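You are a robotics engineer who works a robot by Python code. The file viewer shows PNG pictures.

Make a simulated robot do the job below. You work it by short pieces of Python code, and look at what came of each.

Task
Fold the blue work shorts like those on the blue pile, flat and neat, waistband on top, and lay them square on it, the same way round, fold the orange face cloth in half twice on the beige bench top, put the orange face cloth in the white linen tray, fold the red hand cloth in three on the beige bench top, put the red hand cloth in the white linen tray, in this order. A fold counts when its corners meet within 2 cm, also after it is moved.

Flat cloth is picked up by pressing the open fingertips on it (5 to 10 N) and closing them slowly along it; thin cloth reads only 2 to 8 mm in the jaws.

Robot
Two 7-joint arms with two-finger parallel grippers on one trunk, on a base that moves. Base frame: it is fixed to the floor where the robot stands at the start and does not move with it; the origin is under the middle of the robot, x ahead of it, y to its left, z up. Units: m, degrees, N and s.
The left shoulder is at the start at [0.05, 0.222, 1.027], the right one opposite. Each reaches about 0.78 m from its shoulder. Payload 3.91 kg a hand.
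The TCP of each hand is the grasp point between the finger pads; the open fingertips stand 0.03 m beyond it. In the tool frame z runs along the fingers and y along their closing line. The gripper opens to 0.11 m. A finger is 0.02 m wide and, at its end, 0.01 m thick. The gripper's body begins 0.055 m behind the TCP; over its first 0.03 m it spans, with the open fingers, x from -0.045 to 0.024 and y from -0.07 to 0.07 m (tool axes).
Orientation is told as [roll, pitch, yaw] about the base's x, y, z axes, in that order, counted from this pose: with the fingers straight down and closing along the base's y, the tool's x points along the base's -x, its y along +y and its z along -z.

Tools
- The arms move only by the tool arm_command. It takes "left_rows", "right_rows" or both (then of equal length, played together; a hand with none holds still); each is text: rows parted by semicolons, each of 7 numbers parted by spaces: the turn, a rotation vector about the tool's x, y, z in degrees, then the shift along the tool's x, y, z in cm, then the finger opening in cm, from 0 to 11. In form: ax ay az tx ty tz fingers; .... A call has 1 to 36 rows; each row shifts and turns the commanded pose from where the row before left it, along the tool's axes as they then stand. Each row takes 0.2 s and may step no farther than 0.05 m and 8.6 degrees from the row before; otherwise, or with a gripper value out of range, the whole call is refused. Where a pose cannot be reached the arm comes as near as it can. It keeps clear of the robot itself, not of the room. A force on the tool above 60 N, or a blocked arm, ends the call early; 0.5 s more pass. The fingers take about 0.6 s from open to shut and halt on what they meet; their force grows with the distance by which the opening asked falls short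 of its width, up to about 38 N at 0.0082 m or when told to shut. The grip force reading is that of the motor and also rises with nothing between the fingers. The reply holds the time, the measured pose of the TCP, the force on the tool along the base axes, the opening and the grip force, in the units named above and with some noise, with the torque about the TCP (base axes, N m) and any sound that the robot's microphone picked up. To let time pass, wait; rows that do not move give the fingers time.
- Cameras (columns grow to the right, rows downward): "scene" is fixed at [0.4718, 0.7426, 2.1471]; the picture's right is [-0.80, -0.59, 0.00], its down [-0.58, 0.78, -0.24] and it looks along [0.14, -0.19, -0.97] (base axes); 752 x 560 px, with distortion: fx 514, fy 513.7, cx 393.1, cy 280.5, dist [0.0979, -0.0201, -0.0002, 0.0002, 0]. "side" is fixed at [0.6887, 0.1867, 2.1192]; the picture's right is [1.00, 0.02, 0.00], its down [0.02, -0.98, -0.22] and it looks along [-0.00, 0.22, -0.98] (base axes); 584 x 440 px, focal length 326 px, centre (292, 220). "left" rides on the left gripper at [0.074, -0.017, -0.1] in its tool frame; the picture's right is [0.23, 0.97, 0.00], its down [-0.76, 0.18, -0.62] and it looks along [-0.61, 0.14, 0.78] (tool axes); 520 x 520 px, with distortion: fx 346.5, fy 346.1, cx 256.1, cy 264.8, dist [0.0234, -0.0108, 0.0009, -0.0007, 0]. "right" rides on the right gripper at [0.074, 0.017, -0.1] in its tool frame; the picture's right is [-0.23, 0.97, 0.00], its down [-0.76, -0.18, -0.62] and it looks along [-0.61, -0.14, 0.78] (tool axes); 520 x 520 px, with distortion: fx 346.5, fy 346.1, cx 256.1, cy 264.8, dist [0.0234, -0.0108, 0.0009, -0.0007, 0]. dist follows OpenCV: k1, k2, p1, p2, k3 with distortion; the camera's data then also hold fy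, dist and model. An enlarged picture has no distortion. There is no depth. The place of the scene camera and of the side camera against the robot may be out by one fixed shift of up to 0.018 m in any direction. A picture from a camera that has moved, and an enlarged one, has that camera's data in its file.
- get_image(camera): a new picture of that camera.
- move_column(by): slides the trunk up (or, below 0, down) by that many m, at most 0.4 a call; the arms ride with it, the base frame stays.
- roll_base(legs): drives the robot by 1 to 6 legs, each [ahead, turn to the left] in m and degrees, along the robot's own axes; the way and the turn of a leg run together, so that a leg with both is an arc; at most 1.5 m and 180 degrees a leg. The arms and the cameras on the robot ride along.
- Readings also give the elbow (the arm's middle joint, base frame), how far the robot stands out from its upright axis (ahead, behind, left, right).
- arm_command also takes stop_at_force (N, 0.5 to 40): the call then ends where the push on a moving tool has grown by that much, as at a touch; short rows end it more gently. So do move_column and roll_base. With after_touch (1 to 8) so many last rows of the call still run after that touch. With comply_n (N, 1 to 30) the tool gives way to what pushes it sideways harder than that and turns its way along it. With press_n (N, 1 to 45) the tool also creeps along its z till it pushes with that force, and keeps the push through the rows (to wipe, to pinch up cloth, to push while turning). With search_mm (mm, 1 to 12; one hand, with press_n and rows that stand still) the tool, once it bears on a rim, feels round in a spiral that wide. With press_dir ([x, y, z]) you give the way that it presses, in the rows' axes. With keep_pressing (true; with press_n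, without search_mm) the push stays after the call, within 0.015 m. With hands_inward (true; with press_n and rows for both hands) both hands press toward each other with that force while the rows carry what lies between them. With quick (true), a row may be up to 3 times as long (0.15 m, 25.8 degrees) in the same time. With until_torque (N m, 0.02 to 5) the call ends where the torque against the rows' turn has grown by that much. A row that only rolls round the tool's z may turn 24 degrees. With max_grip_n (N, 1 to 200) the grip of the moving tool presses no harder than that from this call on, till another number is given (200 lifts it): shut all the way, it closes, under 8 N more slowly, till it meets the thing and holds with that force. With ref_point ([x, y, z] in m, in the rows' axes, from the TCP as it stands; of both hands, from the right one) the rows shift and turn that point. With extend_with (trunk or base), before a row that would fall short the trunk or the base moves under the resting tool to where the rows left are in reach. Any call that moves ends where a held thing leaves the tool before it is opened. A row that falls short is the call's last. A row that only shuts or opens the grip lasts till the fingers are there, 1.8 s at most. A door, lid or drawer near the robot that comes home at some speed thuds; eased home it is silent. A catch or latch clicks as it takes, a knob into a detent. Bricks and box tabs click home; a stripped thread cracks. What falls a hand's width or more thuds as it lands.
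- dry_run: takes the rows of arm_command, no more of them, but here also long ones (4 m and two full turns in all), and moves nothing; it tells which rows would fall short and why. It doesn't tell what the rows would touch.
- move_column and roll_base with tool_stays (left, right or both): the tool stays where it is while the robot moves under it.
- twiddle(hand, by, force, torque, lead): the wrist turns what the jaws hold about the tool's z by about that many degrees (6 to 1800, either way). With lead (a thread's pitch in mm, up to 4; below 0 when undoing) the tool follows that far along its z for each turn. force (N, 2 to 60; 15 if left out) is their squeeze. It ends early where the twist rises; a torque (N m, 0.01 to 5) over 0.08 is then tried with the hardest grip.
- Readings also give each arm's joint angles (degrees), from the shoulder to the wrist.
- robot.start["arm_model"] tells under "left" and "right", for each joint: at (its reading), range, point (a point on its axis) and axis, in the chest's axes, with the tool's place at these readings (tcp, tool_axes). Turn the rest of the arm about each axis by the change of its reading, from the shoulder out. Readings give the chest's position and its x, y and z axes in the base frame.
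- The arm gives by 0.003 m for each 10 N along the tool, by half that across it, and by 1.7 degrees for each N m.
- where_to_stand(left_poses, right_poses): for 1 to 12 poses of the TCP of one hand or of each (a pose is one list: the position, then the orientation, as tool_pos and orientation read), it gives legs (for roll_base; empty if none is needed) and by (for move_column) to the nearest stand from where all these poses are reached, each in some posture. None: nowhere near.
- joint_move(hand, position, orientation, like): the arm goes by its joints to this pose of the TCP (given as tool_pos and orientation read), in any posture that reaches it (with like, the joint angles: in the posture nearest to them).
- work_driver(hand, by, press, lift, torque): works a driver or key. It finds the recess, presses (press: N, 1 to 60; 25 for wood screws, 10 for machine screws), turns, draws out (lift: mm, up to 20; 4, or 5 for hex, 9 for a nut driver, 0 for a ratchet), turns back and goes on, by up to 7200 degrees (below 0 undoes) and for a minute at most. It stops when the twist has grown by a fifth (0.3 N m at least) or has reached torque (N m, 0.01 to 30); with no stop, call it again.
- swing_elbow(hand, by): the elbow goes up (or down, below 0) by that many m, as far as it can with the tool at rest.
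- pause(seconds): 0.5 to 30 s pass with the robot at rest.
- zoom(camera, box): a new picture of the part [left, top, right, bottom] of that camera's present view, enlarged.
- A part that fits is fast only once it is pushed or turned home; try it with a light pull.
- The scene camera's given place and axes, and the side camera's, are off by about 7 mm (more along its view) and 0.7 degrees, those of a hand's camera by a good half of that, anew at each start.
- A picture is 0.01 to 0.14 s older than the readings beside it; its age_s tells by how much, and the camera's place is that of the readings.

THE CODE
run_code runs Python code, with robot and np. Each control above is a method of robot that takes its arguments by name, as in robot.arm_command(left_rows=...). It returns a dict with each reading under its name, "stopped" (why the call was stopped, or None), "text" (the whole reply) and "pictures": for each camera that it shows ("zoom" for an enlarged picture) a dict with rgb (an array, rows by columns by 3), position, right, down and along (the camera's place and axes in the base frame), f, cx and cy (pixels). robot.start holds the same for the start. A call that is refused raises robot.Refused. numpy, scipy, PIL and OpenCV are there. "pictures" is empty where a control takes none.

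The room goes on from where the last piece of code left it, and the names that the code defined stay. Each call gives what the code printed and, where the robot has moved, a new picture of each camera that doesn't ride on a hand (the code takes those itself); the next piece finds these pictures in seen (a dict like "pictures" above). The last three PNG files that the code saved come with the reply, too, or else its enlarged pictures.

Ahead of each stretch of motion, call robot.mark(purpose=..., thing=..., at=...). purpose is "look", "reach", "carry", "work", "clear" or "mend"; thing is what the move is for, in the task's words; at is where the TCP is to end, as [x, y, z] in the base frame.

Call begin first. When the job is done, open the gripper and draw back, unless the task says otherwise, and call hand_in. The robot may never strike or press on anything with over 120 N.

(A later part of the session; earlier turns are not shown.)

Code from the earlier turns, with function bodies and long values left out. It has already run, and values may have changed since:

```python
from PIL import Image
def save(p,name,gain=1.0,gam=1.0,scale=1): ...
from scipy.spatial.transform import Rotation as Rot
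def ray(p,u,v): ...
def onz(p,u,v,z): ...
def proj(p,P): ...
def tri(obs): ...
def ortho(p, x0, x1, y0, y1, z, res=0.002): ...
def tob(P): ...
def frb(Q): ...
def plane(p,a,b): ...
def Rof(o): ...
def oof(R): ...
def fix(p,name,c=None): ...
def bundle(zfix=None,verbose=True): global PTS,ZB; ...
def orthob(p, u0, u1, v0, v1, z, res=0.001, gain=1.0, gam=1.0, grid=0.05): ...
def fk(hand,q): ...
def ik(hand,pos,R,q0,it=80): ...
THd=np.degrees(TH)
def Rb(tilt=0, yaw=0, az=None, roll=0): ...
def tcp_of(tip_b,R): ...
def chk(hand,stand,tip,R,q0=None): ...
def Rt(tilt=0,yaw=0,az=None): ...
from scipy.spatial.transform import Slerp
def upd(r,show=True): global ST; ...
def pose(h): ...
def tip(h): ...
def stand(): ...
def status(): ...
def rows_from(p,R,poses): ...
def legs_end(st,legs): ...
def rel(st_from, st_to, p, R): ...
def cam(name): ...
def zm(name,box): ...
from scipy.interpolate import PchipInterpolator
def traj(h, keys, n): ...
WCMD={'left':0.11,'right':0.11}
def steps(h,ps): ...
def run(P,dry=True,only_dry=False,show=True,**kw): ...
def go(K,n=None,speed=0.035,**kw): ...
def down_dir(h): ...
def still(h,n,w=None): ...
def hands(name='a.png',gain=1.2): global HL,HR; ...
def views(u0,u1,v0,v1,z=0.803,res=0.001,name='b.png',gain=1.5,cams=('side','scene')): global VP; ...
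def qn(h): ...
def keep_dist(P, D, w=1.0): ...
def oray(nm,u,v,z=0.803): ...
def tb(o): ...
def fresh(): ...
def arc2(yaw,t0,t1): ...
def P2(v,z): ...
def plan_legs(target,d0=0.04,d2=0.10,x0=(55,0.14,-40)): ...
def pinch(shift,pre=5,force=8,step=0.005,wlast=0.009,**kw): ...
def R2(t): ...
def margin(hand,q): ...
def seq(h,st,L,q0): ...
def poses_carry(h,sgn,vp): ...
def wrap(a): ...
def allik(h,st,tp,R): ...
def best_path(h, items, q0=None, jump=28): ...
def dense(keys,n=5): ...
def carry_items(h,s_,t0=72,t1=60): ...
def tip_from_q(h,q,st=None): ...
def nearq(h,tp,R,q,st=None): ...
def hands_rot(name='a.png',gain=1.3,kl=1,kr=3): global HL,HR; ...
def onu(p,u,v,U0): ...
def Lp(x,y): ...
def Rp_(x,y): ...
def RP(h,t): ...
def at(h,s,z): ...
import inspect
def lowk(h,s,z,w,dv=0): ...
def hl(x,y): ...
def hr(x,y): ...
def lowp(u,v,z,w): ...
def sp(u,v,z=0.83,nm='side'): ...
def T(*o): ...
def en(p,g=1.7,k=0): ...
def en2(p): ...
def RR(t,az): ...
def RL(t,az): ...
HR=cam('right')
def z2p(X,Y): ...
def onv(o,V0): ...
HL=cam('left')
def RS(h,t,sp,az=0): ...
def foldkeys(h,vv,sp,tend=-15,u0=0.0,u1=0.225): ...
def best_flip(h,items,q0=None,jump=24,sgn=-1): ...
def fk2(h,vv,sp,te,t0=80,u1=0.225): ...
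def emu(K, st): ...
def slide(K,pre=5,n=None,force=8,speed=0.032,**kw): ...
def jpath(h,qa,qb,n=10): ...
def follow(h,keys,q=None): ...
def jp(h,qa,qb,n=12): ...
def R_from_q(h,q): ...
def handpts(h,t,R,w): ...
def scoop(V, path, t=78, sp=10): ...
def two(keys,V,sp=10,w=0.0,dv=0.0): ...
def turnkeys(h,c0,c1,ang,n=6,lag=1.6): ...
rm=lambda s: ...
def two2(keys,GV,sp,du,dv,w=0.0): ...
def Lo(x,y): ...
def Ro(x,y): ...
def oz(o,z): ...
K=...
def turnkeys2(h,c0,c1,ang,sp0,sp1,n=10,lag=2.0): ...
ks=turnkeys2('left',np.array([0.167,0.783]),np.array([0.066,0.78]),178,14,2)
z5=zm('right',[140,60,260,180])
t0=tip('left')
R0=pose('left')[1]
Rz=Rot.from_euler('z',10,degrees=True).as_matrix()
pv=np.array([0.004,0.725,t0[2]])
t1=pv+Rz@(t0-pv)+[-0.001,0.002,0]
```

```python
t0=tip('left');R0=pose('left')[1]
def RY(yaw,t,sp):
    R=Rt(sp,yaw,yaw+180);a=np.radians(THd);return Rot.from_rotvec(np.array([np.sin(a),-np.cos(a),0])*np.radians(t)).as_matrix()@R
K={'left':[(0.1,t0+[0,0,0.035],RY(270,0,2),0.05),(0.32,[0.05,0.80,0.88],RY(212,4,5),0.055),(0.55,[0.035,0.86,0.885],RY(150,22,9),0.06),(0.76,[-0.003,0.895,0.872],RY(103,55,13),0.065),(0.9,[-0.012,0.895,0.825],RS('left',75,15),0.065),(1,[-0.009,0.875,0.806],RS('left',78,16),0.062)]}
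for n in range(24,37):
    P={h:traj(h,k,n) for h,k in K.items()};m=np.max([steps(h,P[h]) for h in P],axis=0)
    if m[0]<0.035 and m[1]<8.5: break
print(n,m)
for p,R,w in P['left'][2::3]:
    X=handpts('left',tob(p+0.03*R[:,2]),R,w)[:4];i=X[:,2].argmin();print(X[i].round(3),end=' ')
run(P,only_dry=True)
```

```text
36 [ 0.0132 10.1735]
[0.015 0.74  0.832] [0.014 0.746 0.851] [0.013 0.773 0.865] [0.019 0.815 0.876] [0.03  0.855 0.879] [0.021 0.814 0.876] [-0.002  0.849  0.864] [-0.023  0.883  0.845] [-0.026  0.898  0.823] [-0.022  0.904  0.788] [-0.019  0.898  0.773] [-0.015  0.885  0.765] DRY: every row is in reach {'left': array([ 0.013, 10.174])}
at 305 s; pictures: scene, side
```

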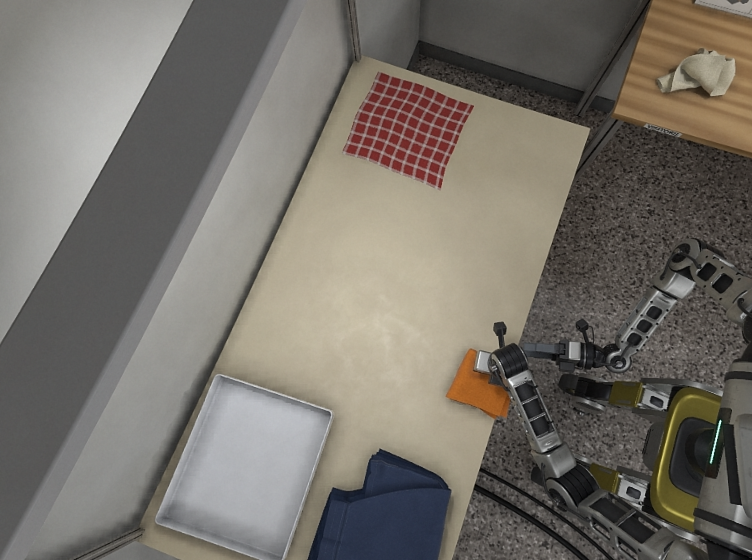

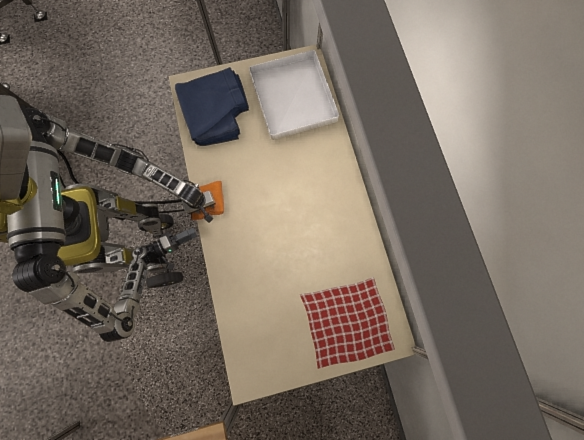

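```python
def even(K,speed=0.03,deg=8.2,nmin=3):
    F={};x=np.linspace(0,1,401);c=np.zeros(400)
    for h,keys in K.items():
        s=[0]+[k[0] for k in keys];Tt=np.array([tip(h)]+[k[1] for k in keys],float)
        f=(PchipInterpolator(s,Tt),Slerp(s,Rot.from_matrix([pose(h)[1]]+[k[2] for k in keys])),s,[WCMD[h]]+[k[3] for k in keys]);F[h]=f
        R=f[1](x);p=f[0](x)
        c=np.maximum(c,np.maximum(np.linalg.norm(np.diff(p,axis=0),axis=1)/speed,np.degrees((R[:-1].inv()*R[1:]).magnitude())/deg))
        c=np.maximum(c,np.abs(np.diff(np.interp(x,s,f[3])))/0.025)
    C=np.r_[0,np.cumsum(c+1e-6)];n=max(nmin,int(np.ceil(C[-1]+1)));wt=np.ones(n);wt[0]=wt[-1]=0.5
    xs=np.clip(np.interp(np.cumsum(wt)/wt.sum()*C[-1],C,x),0,1)
    return {h:[(tcp_of(f[0](t),f[1](t).as_matrix()),f[1](t).as_matrix(),float(np.interp(t,f[2],f[3]))) for t in xs] for h,f in F.items()}
K['left'][-1]=(0.94,[-0.010,0.88,0.807],RS('left',78,16),0.062);K['left'][-2]=(0.88,)+K['left'][-2][1:]
K['left'].append((1,[-0.007,0.831,0.806],RS('left',78,16),0.06))
K['right']=[(0.8,tip('right'),pose('right')[1],0.07),(1,[-0.007,0.742,0.81],RS('right',78,16),0.07)]
P=even(K,speed=0.025);print(len(P['left']),{h:steps(h,P[h]) for h in P})
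robot.mark(purpose='mend',thing='orange face cloth',at=[float(x) for x in tcp_of([-0.007,0.831,0.806],RS('left',78,16))])
run(P)
hands_rot()
views(-0.08,0.22,0.6,1.0,z=0.812,res=0.0005,gain=1.2)
```

```text
31 {'left': [np.float64(0.024689614011718326), np.float64(8.09657865634322)], 'right': [np.float64(0.022382201501372614), np.float64(0.5064367981600786)]}
t 312.2 stand [-0.386  0.782 -0.8    1.221]
  left tip [-0.0088  0.833   0.8025] ori [78.3, -3.2, -89.7] F [1.8, 1.2, -1.4] w 0.0593 g 0.2 q [  32   31 -109  100  -60  -77   28] el [-0.2   1.14  0.99]
  right tip [-0.0062  0.7423  0.81  ] ori [-78.6, -3.2, 120.7] F [-0.1, -1.6, -0.4] w 0.0702 g 0.0 q [ 18  31 -89 100 -67 -63  20] el [-0.26  0.42  0.97]
at 312 s; pictures: scene, side, a.png, b.png
```

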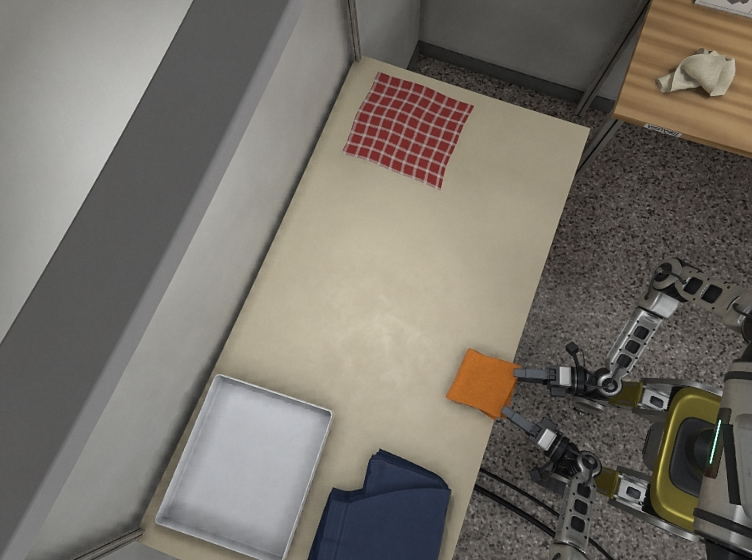

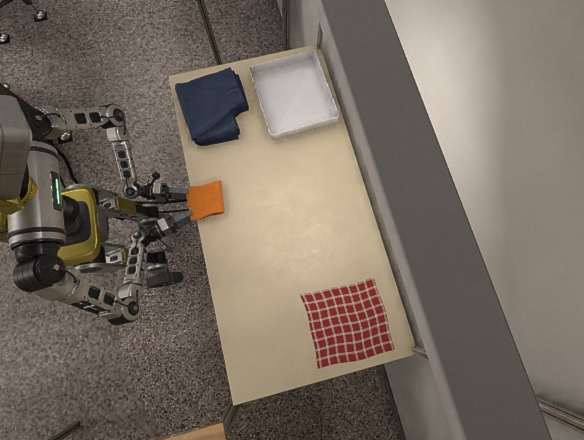

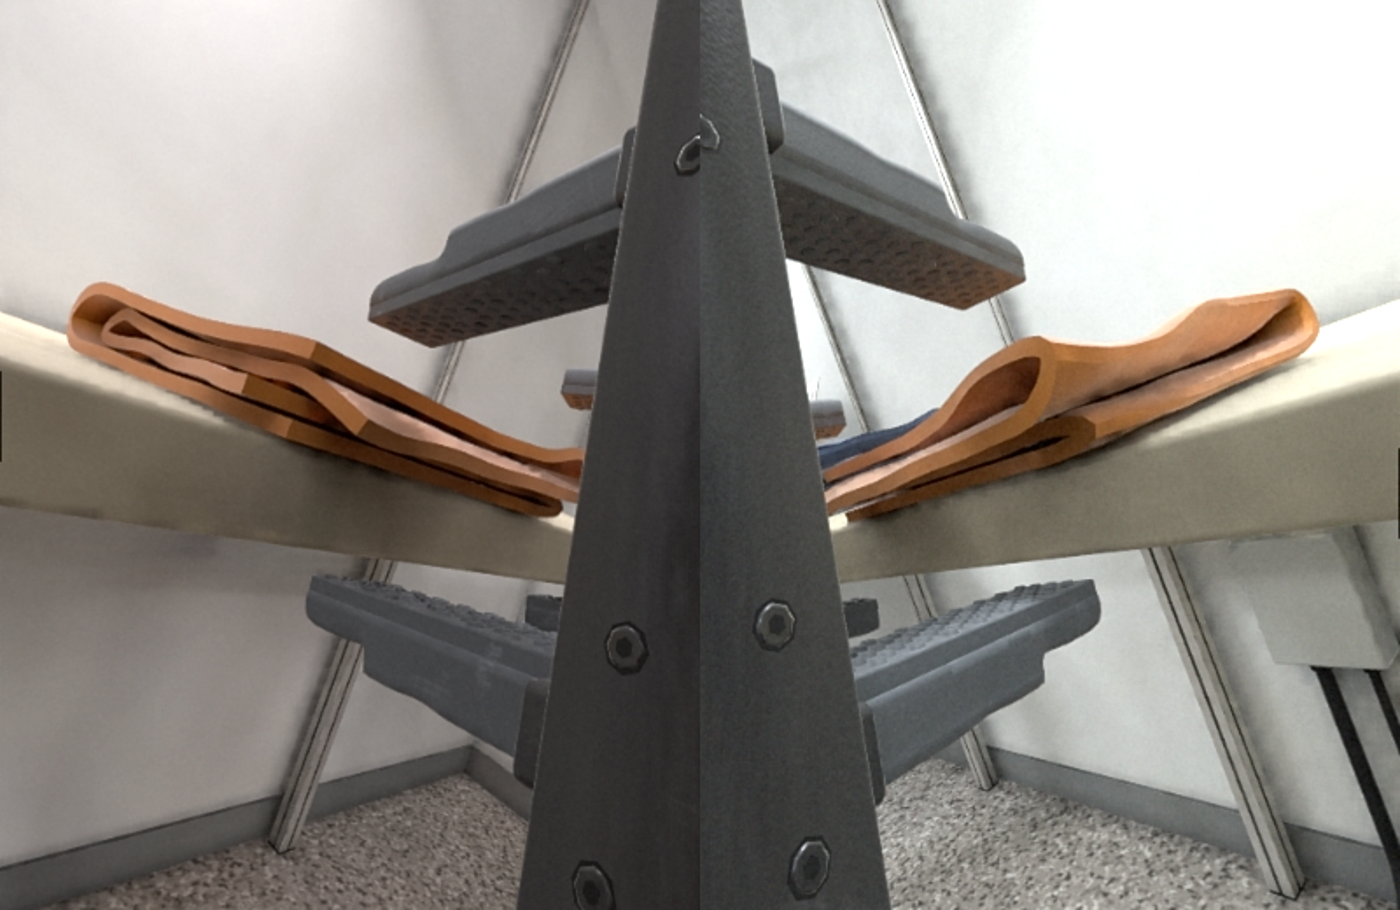

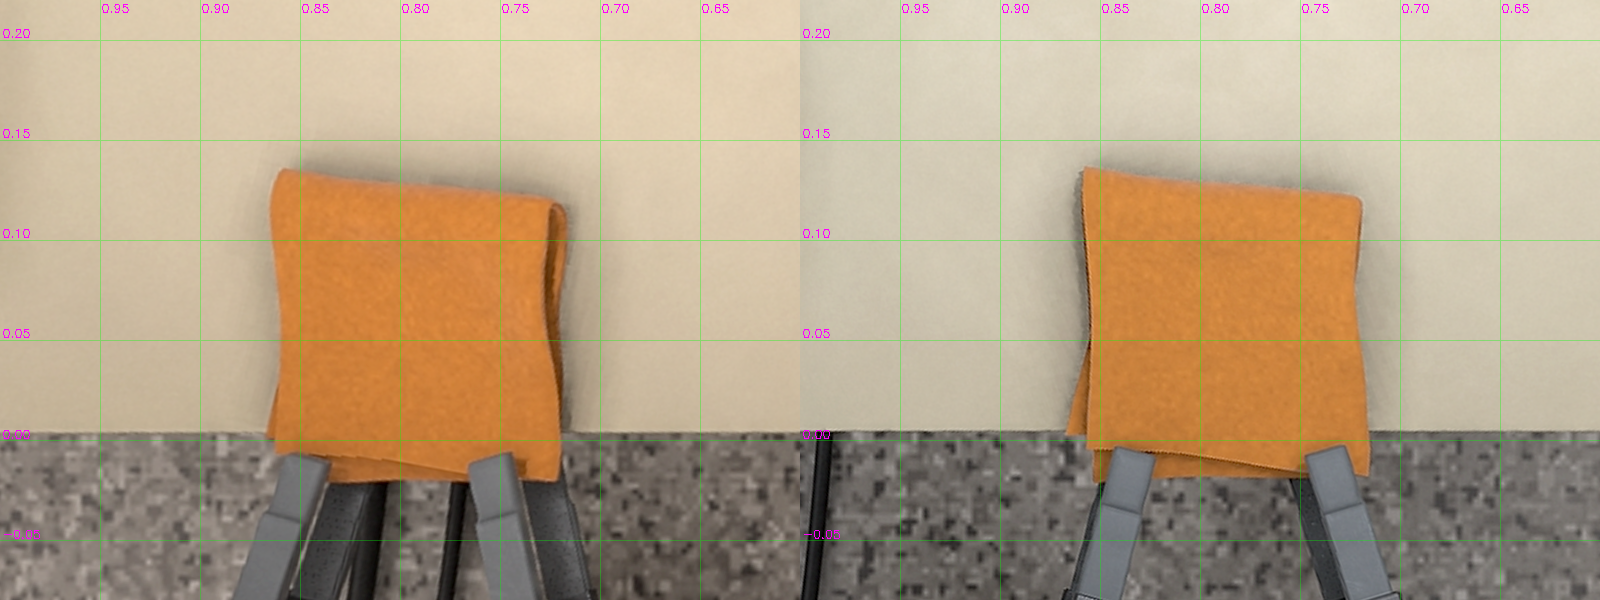

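```python
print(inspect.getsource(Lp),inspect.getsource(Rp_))
print('3rd',T(Lp(363,428),sp(-0.021,0.853,0.812,'scene')))
print('4th',T(Lp(313,350),sp(-0.005,0.856,0.812,'scene')))
print('2nd',T(Lp(245,383),sp(0.002,0.866,0.812,'scene')))
print('1st',oz(Lp(290,428),0.8022),'lower edge',oz(Lp(400,465),0.8022),oz(Lp(550,512),0.8022),oz(Rp_(1060,458),0.8022),oz(Rp_(950,487),0.8022),oz(Rp_(850,515),0.8022))
print('top fold corner',T(Rp_(1048,375),sp(-0.017,0.716,0.812,'scene')))
print('lower fold corner',oz(Rp_(1090,430),0.807),'inner nose',onv(Lp(105,330),0.848),'outer nose',onv(Lp(70,325),0.858))
```

```text
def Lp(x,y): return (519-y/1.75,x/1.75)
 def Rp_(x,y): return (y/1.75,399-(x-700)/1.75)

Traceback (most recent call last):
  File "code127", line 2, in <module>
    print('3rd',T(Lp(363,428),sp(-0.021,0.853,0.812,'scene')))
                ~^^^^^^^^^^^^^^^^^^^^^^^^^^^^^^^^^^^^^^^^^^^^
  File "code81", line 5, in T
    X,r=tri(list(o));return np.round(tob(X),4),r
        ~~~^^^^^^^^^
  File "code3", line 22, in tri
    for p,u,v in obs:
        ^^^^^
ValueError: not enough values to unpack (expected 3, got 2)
at 312 s; pictures: none, as the robot has not moved
```

```python
def Lr(x,y): return (fix(HL,'left'),)+Lp(x,y)
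def Rr(x,y): return (fix(HR,'right'),)+Rp_(x,y)
print('3rd',T(Lr(363,428),sp(-0.021,0.853,0.812,'scene')))
print('4th',T(Lr(313,350),sp(-0.005,0.856,0.812,'scene')))
print('2nd',T(Lr(245,383),sp(0.002,0.866,0.812,'scene')))
print('1st',[onv(Lr(290,428),v_) for v_ in (0.847,0.851,0.855)])
print('lower edge',T(Lr(560,508),Rr(1088,430)),'1st corner',T(Lr(290,428),Rr(848,517)))
print('top fold corner',T(Rr(1048,375),sp(-0.017,0.716,0.812,'scene')))
print('inner nose',onv(Lr(105,330),0.848),'outer nose',onv(Lr(70,325),0.858))
```

```text
3rd (array([-0.0228,  0.8519,  0.8062]), [0.001, 0.001])
4th (array([-0.004 ,  0.856 ,  0.8189]), [0.0005, 0.0005])
2nd (array([0.0009, 0.8655, 0.8067]), [0.0003, 0.0003])
1st [array([0.0054, 0.847 , 0.8004]), array([0.    , 0.851 , 0.8006]), array([-0.0054,  0.855 ,  0.8008])]
lower edge (array([-0.0066,  0.7234,  0.805 ]), [0.0009, 0.0009]) 1st corner (array([-0.0016,  0.8523,  0.8013]), [0.0007, 0.0007])
top fold corner (array([-0.0165,  0.7183,  0.8197]), [0.0014, 0.0014])
inner nose [0.1247 0.848  0.8084] outer nose [0.127  0.858  0.8058]
at 312 s; pictures: none, as the robot has not moved
```

```python
def scoop2(PP,t=78,sp=16,nshut=3):
    yu=np.array([np.cos(np.radians(t)),0,np.sin(np.radians(t))]);P={}
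    for h,path in PP.items():
        R=RS(h,t,sp);P[h]=[(tcp_of(np.array([u,v,z])+yu*w/2,R),R,w) for u,v,z,w in path]
        P[h]+=[(P[h][-1][0],R,0.0)]*nshut
    return run(P)
robot.mark(purpose='mend',thing='orange face cloth',at=[float(x) for x in tcp_of([-0.0145,0.839,0.81],RS('left',78,16))])
scoop2({'left':[(-0.015,0.837,0.781,0.054),(-0.015,0.839,0.789,0.043),(-0.015,0.839,0.797,0.031),(-0.015,0.839,0.803,0.02),(-0.015,0.839,0.805,0.011)],
        'right':[(-0.012,0.740,0.784,0.06),(-0.011,0.739,0.794,0.048),(-0.010,0.739,0.804,0.036),(-0.009,0.739,0.811,0.025),(-0.008,0.739,0.813,0.015)]})
hands_rot()
```

```text
t 319.1 stand [-0.385  0.782 -0.8    1.221]
  left tip [-0.013   0.8392  0.8105] ori [78.2, -3.2, -90.2] F [2.6, -1.0, -0.7] w 0.0025 g 37.8 q [  32   33 -109  103  -60  -76   28] el [-0.2   1.15  1.  ]
  right tip [-0.0064  0.7386  0.8204] ori [-78.6, -3.5, 121.2] F [-0.3, -0.3, 1.5] w 0.0062 g 6.6 q [ 18  33 -89 103 -67 -63  19] el [-0.26  0.41  0.97]
at 319 s; pictures: scene, side, a.png
```

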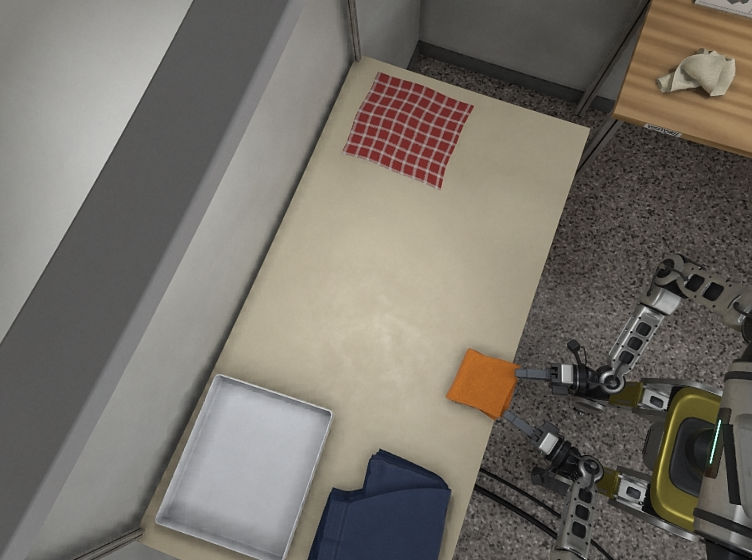

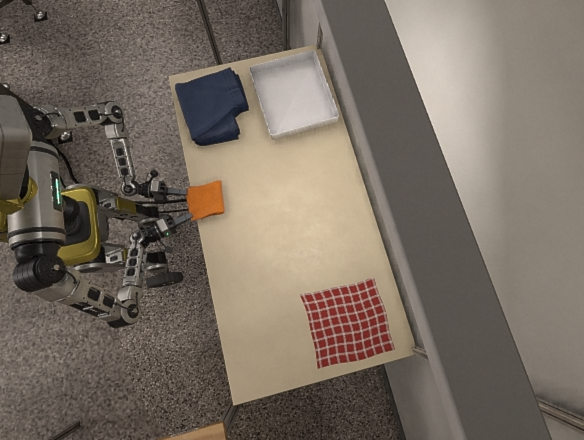

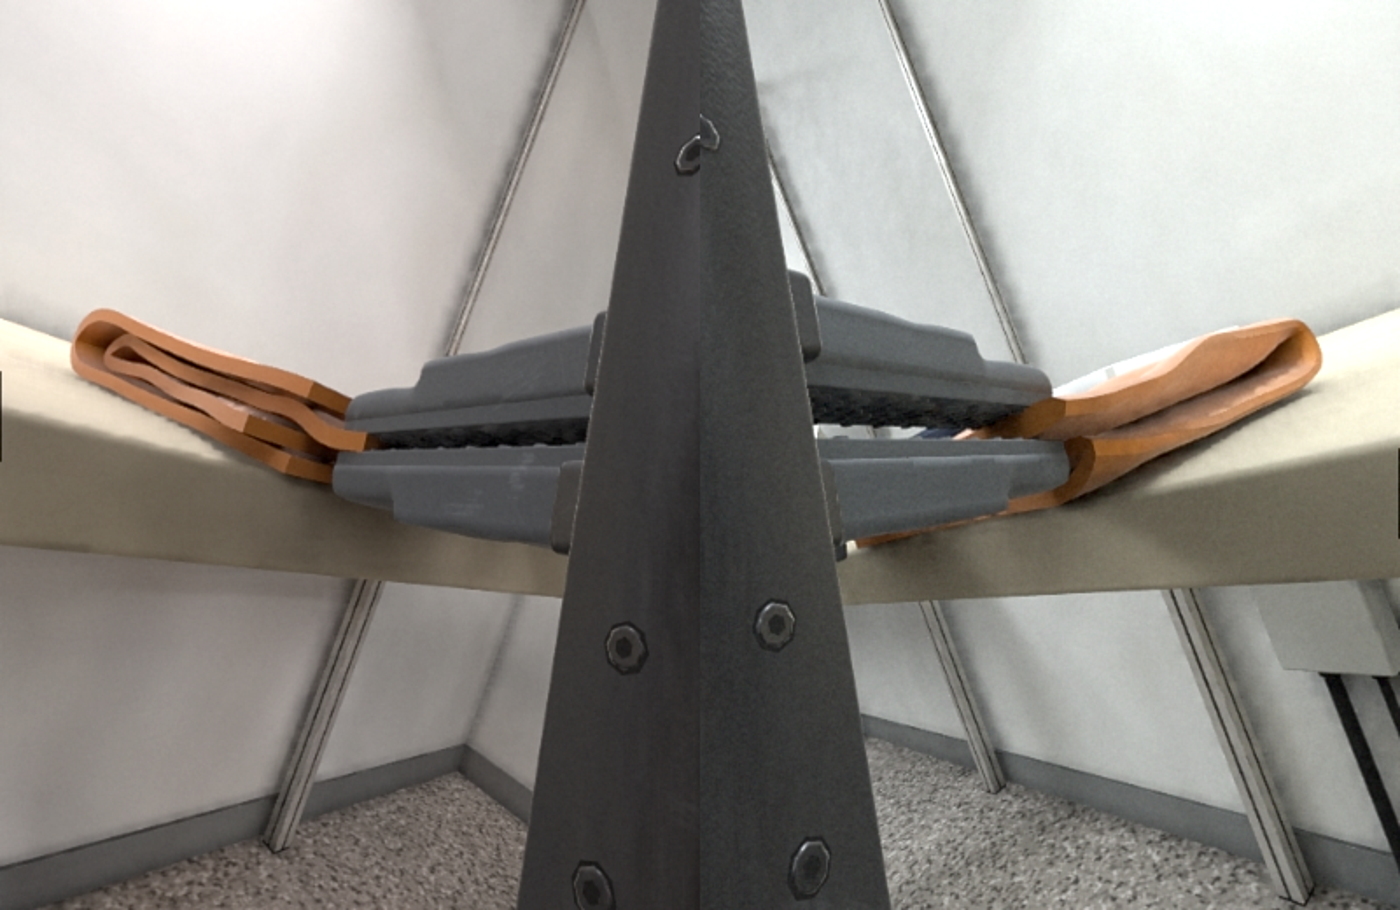

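```python
K={'left':[(0.5,[-0.008,0.840,0.84],RS('left',76,16),0),(1,[0.008,0.843,0.846],RS('left',75,16),0)],
   'right':[(0.5,[-0.003,0.7395,0.843],RS('right',76,16),0),(1,[0.003,0.7415,0.848],RS('right',75,16),0)]}
go(K,n=7)
hands_rot()
views(-0.08,0.22,0.6,1.0,z=0.812,res=0.0005,gain=1.2)
```

```text
t 320.9 stand [-0.385  0.782 -0.8    1.221]
  left tip [0.0075 0.8426 0.8458] ori [75.9, -4.3, -90.0] F [1.6, -2.2, 0.4] w 0.0025 g 38.0 q [  37   37 -107  111  -53  -74   23] el [-0.18  1.17  1.02]
  right tip [0.0034 0.7419 0.8483] ori [-75.5, -3.9, 121.0] F [1.1, 0.4, 0.4] w 0.0062 g 6.0 q [ 20  34 -86 110 -57 -63  10] el [-0.25  0.41  0.98]
at 321 s; pictures: scene, side, a.png, b.png
```

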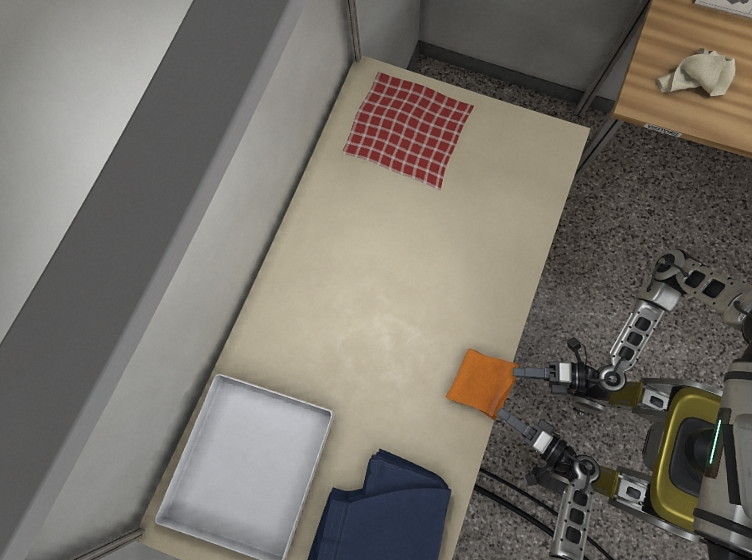

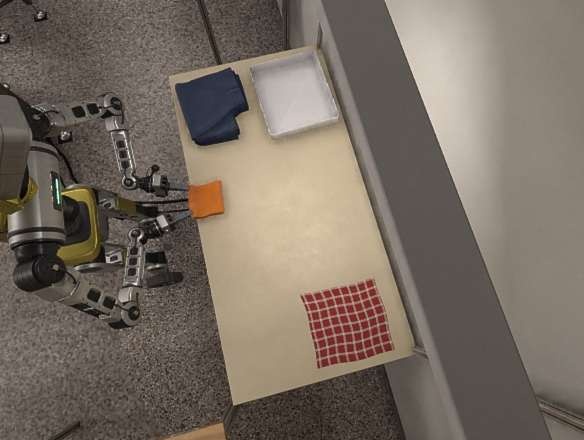

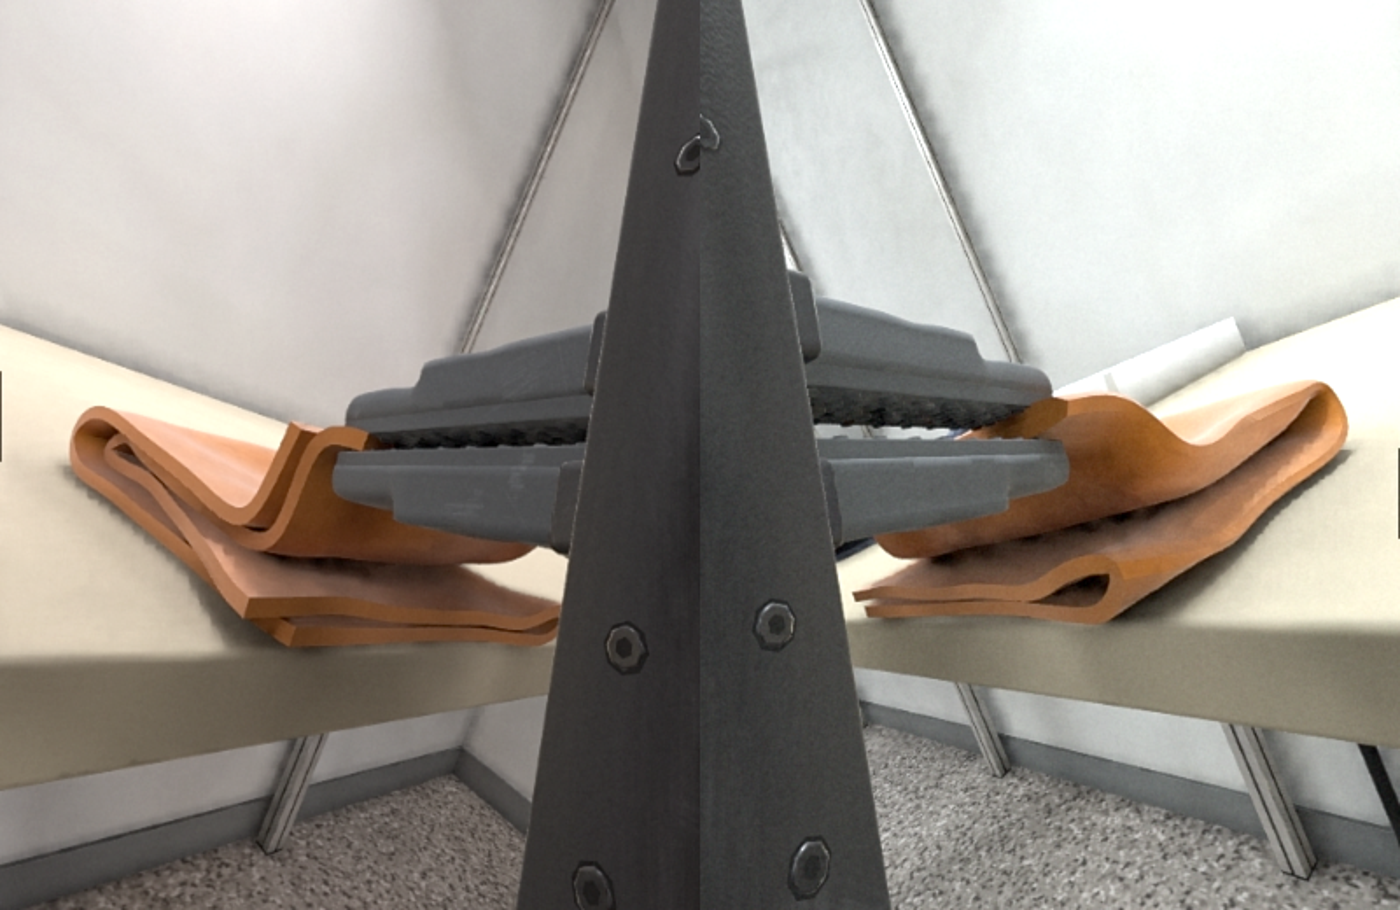

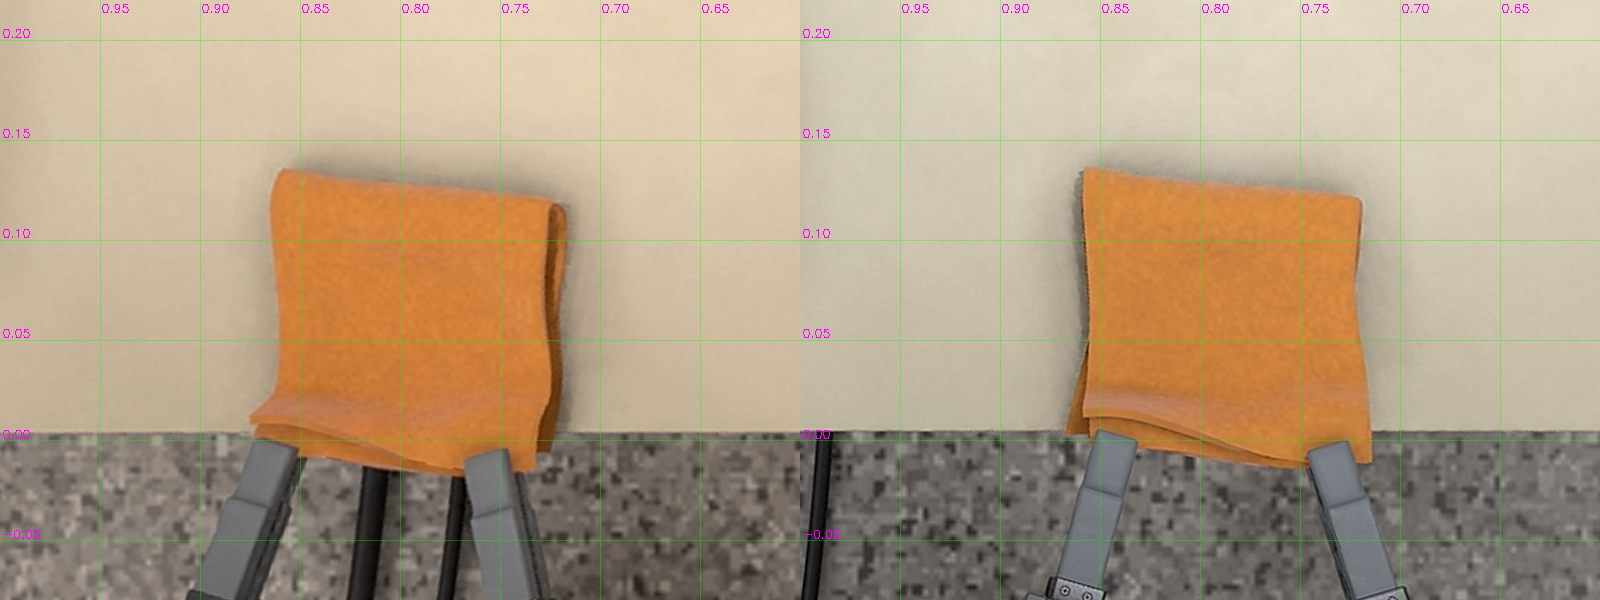

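```python
K={'left':[(0.5,[0.010,0.842,0.875],RS('left',66,16),0),(1,[0.003,0.841,0.895],RS('left',58,16),0)],
   'right':[(0.5,[0.009,0.741,0.874],RS('right',66,16),0),(1,[0.008,0.740,0.893],RS('right',58,16),0)]}
go(K,n=7)
hands_rot()
views(-0.08,0.22,0.6,1.0,z=0.812,res=0.0005,gain=1.2)
```

```text
t 322.8 stand [-0.386  0.782 -0.8    1.221]
  left tip [0.0033 0.8407 0.8953] ori [58.8, -8.5, -88.5] F [3.8, -0.8, -2.4] w 0.0023 g 38.0 q [  46   42 -100  130  -20  -74    8] el [-0.16  1.19  1.06]
  right tip [0.0069 0.7397 0.8928] ori [-58.8, -8.4, 119.0] F [0.1, -0.8, 1.6] w 0.006 g 6.1 q [ 28  37 -81 127 -21 -70  -7] el [-0.22  0.39  1.  ]
at 323 s; pictures: scene, side, a.png, b.png
```

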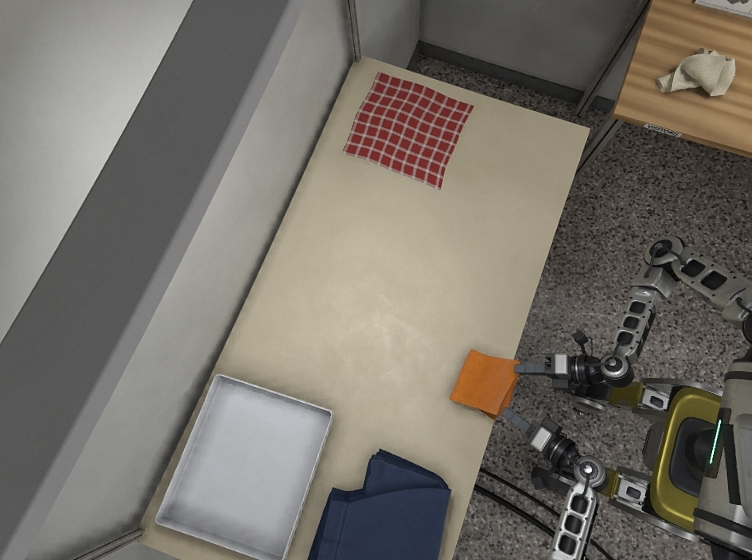

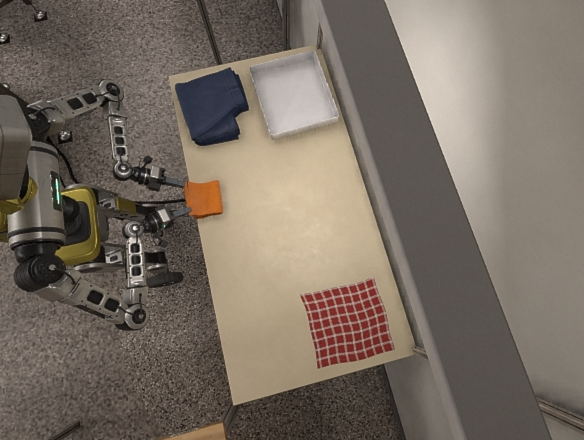

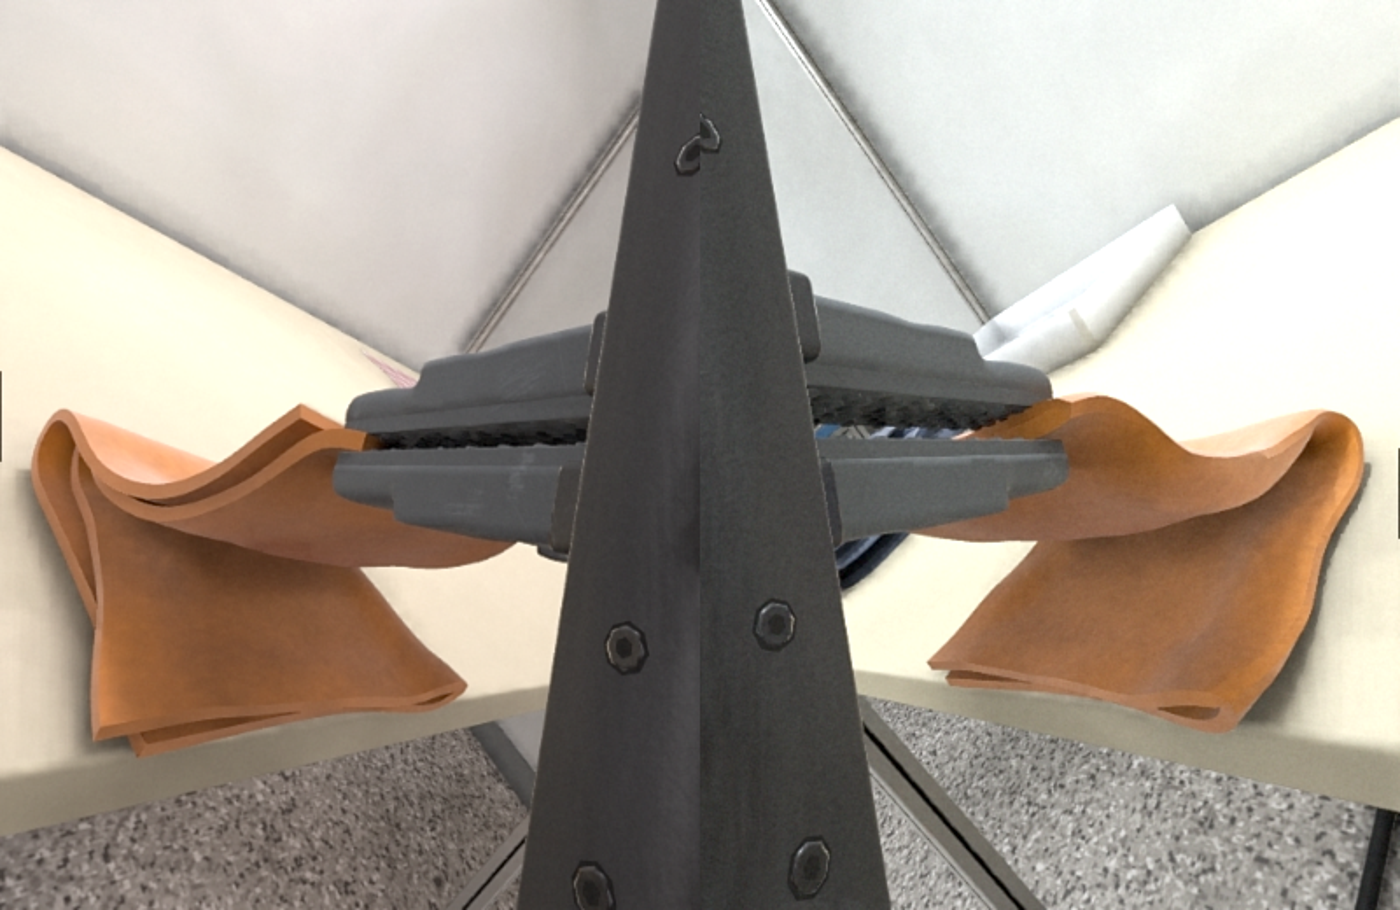

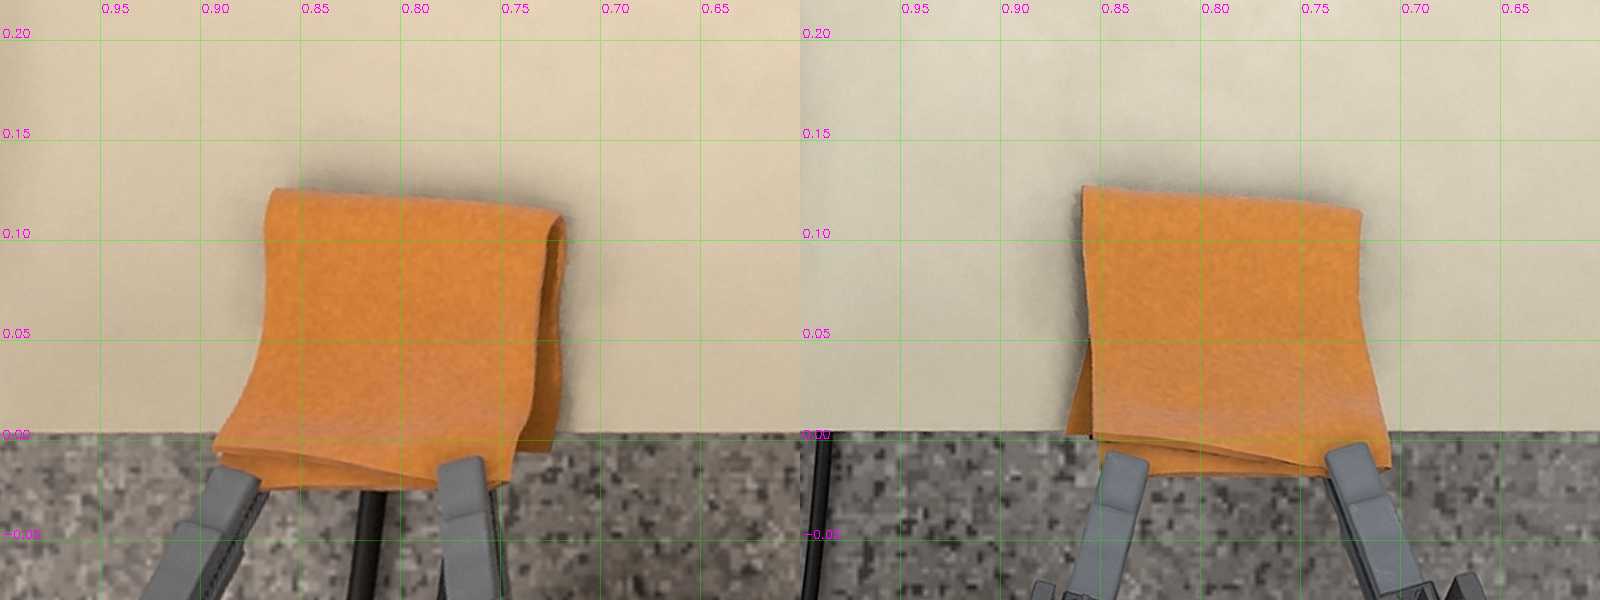

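```python
yu=np.array([np.cos(np.radians(78)),0,np.sin(np.radians(78))])
K={'left':[(0.15,[0.008,0.840,0.890],RS('left',60,16),0),(0.4,[0.003,0.840,0.866],RS('left',68,16),0),(0.7,[-0.011,0.839,0.838],RS('left',75,16),0),(1,[-0.0255,0.839,0.815],RS('left',78,16),0)],
   'right':[(0.15,[0.010,0.739,0.889],RS('right',60,16),0),(0.4,[0.006,0.739,0.866],RS('right',68,16),0),(0.7,[-0.005,0.739,0.842],RS('right',75,16),0),(1,[-0.017,0.739,0.823],RS('right',78,16),0)]}
go(K,n=9)
def lowc(u,v,z,w): return np.array([u,v,z])+yu*w/2
go({'left':[(0.5,lowc(-0.022,0.838,0.79,0.045),RS('left',78,16),0.045),(1,lowc(-0.008,0.836,0.776,0.06),RS('left',78,16),0.06)]},n=4)
hands_rot()
views(-0.08,0.22,0.6,1.0,z=0.812,res=0.0005,gain=1.2)
```

```text
t 325.0 stand [-0.386  0.782 -0.8    1.221]
  left tip [-0.0262  0.8394  0.8144] ori [78.3, -2.9, -90.3] F [5.3, -0.4, -0.5] w 0.0023 g 38.0 q [  31   34 -109  105  -61  -78   26] el [-0.2   1.15  1.  ]
  right tip [-0.0165  0.7395  0.8227] ori [-78.6, -3.6, 121.2] F [-1.4, -0.8, 2.3] w 0.006 g 6.3 q [ 17  33 -89 104 -67 -64  18] el [-0.26  0.41  0.97]
t 326.2 stand [-0.385  0.782 -0.8    1.222]
  left tip [-0.0008  0.836   0.8054] ori [78.5, -3.3, -90.3] F [2.6, -0.6, -1.5] w 0.0596 g 0.0 q [  33   32 -108  100  -60  -75   29] el [-0.19  1.14  1.  ]
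  right tip [-0.0164  0.7394  0.8227] ori [-78.5, -3.6, 121.2] F [-1.3, -0.1, 2.6] w 0.006 g 5.5 q [ 17  33 -89 104 -67 -64  18] el [-0.26  0.41  0.97]
at 326 s; pictures: scene, side, a.png, b.png
```

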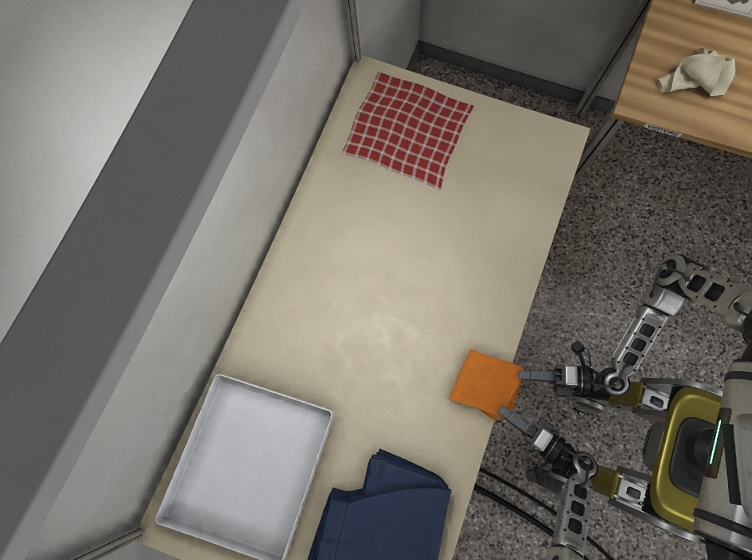

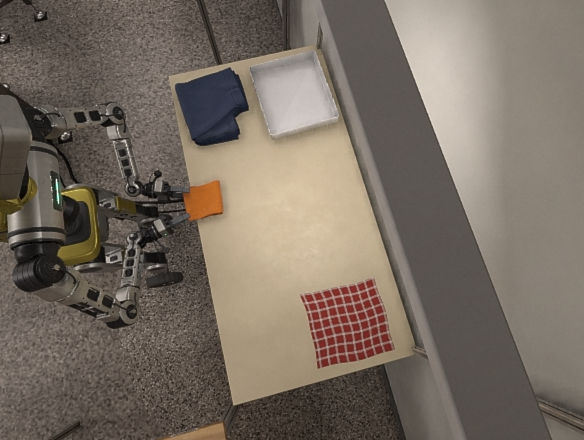

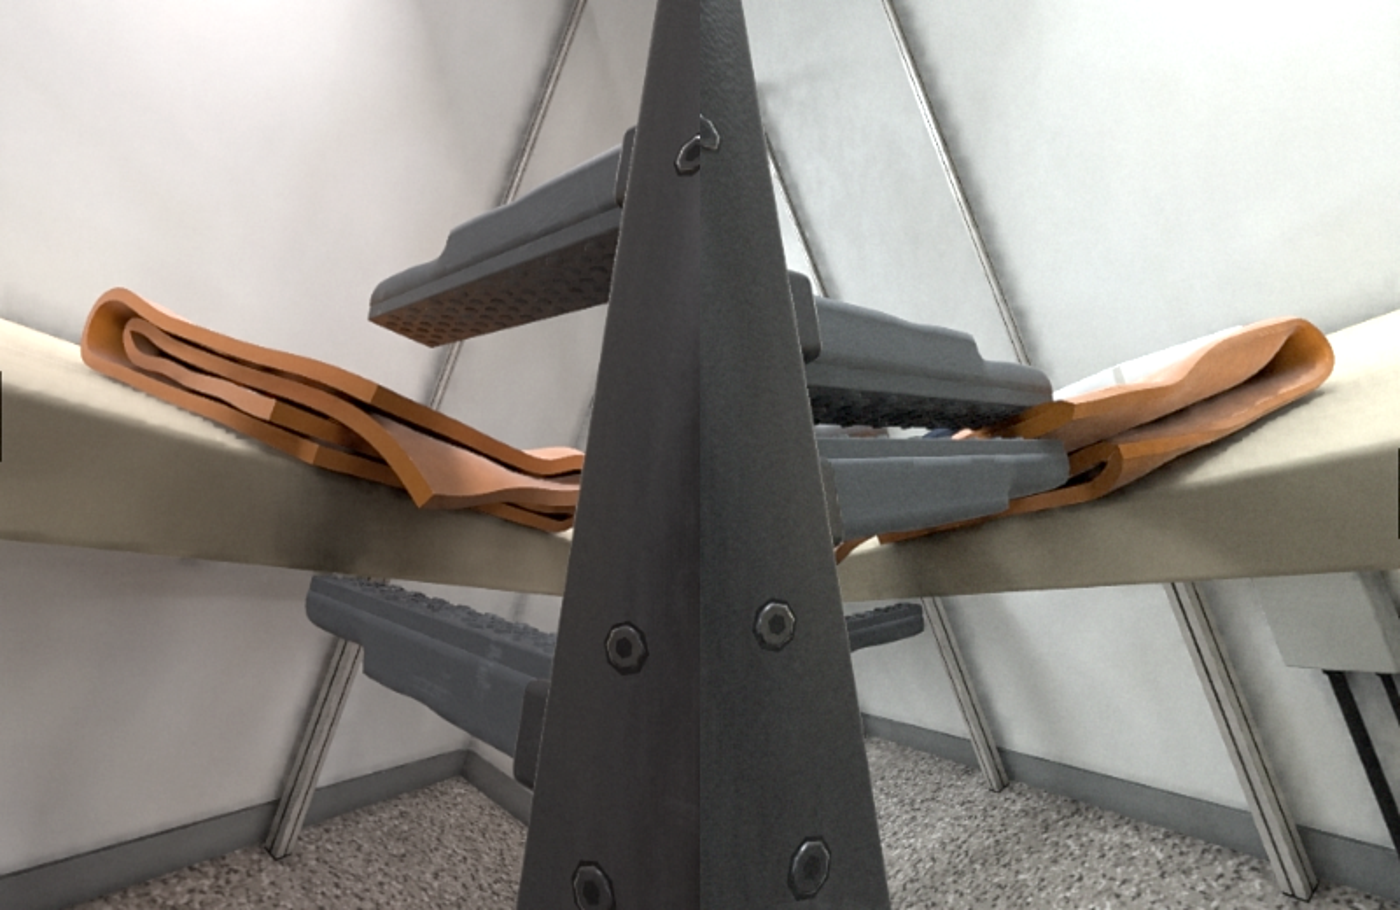

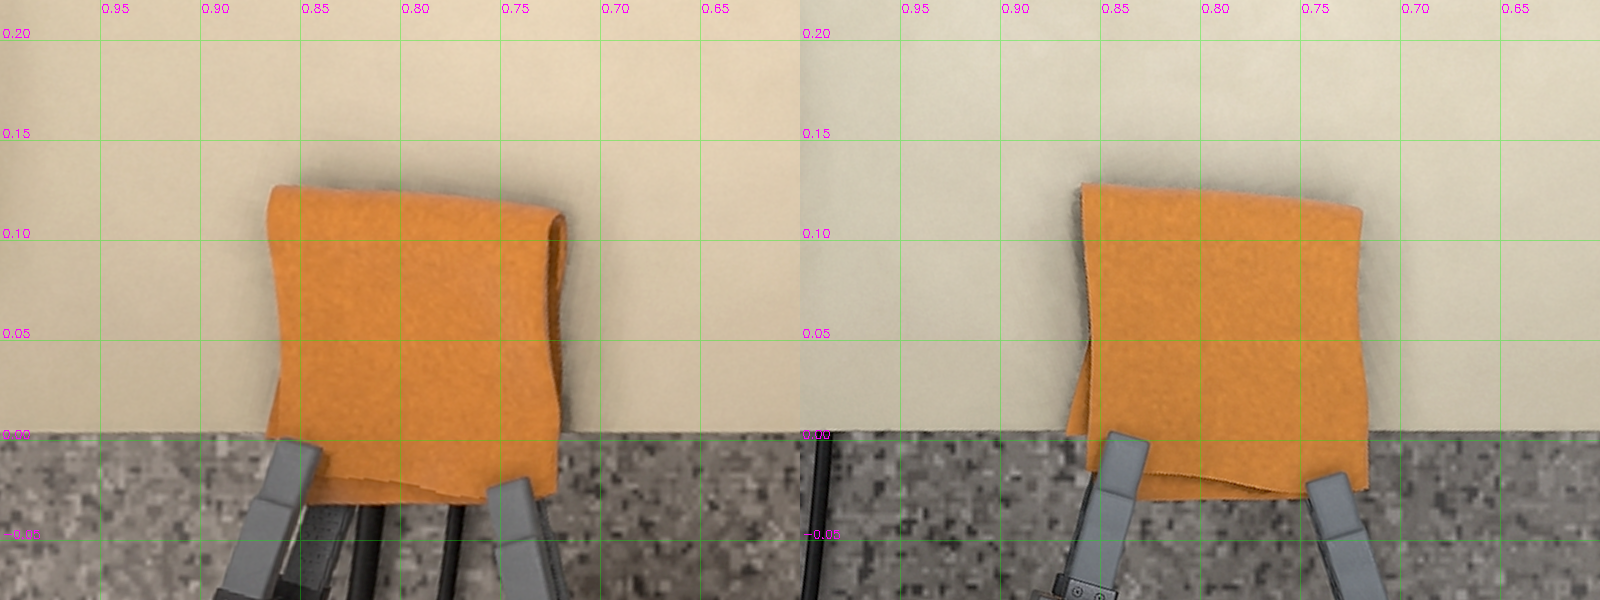

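```python
scoop2({'left':[(-0.007,0.835,0.786,0.056),(-0.007,0.834,0.798,0.047),(-0.0068,0.834,0.809,0.038),(-0.0055,0.834,0.818,0.029),(-0.002,0.834,0.821,0.021),(-0.002,0.834,0.821,0.014)]})
hands_rot()
z5=zm('left',[200,110,340,250]);Image.fromarray(en(z5,1.3,1)).resize((780,780),Image.BICUBIC).save('c.png')
```

```text
t 333.3 stand [-0.385  0.782 -0.8    1.222]
  left tip [-0.0011  0.8339  0.828 ] ori [78.4, -3.2, -90.3] F [3.9, 0.1, -0.6] w 0.0055 g 9.0 q [  34   34 -107  105  -58  -75   25] el [-0.19  1.15  1.  ]
  right tip [-0.0164  0.7394  0.8227] ori [-78.5, -3.6, 121.2] F [-1.2, -0.1, 2.8] w 0.006 g 6.0 q [ 17  33 -89 104 -67 -64  18] el [-0.26  0.41  0.97]
at 333 s; pictures: scene, side, a.png, c.png
```

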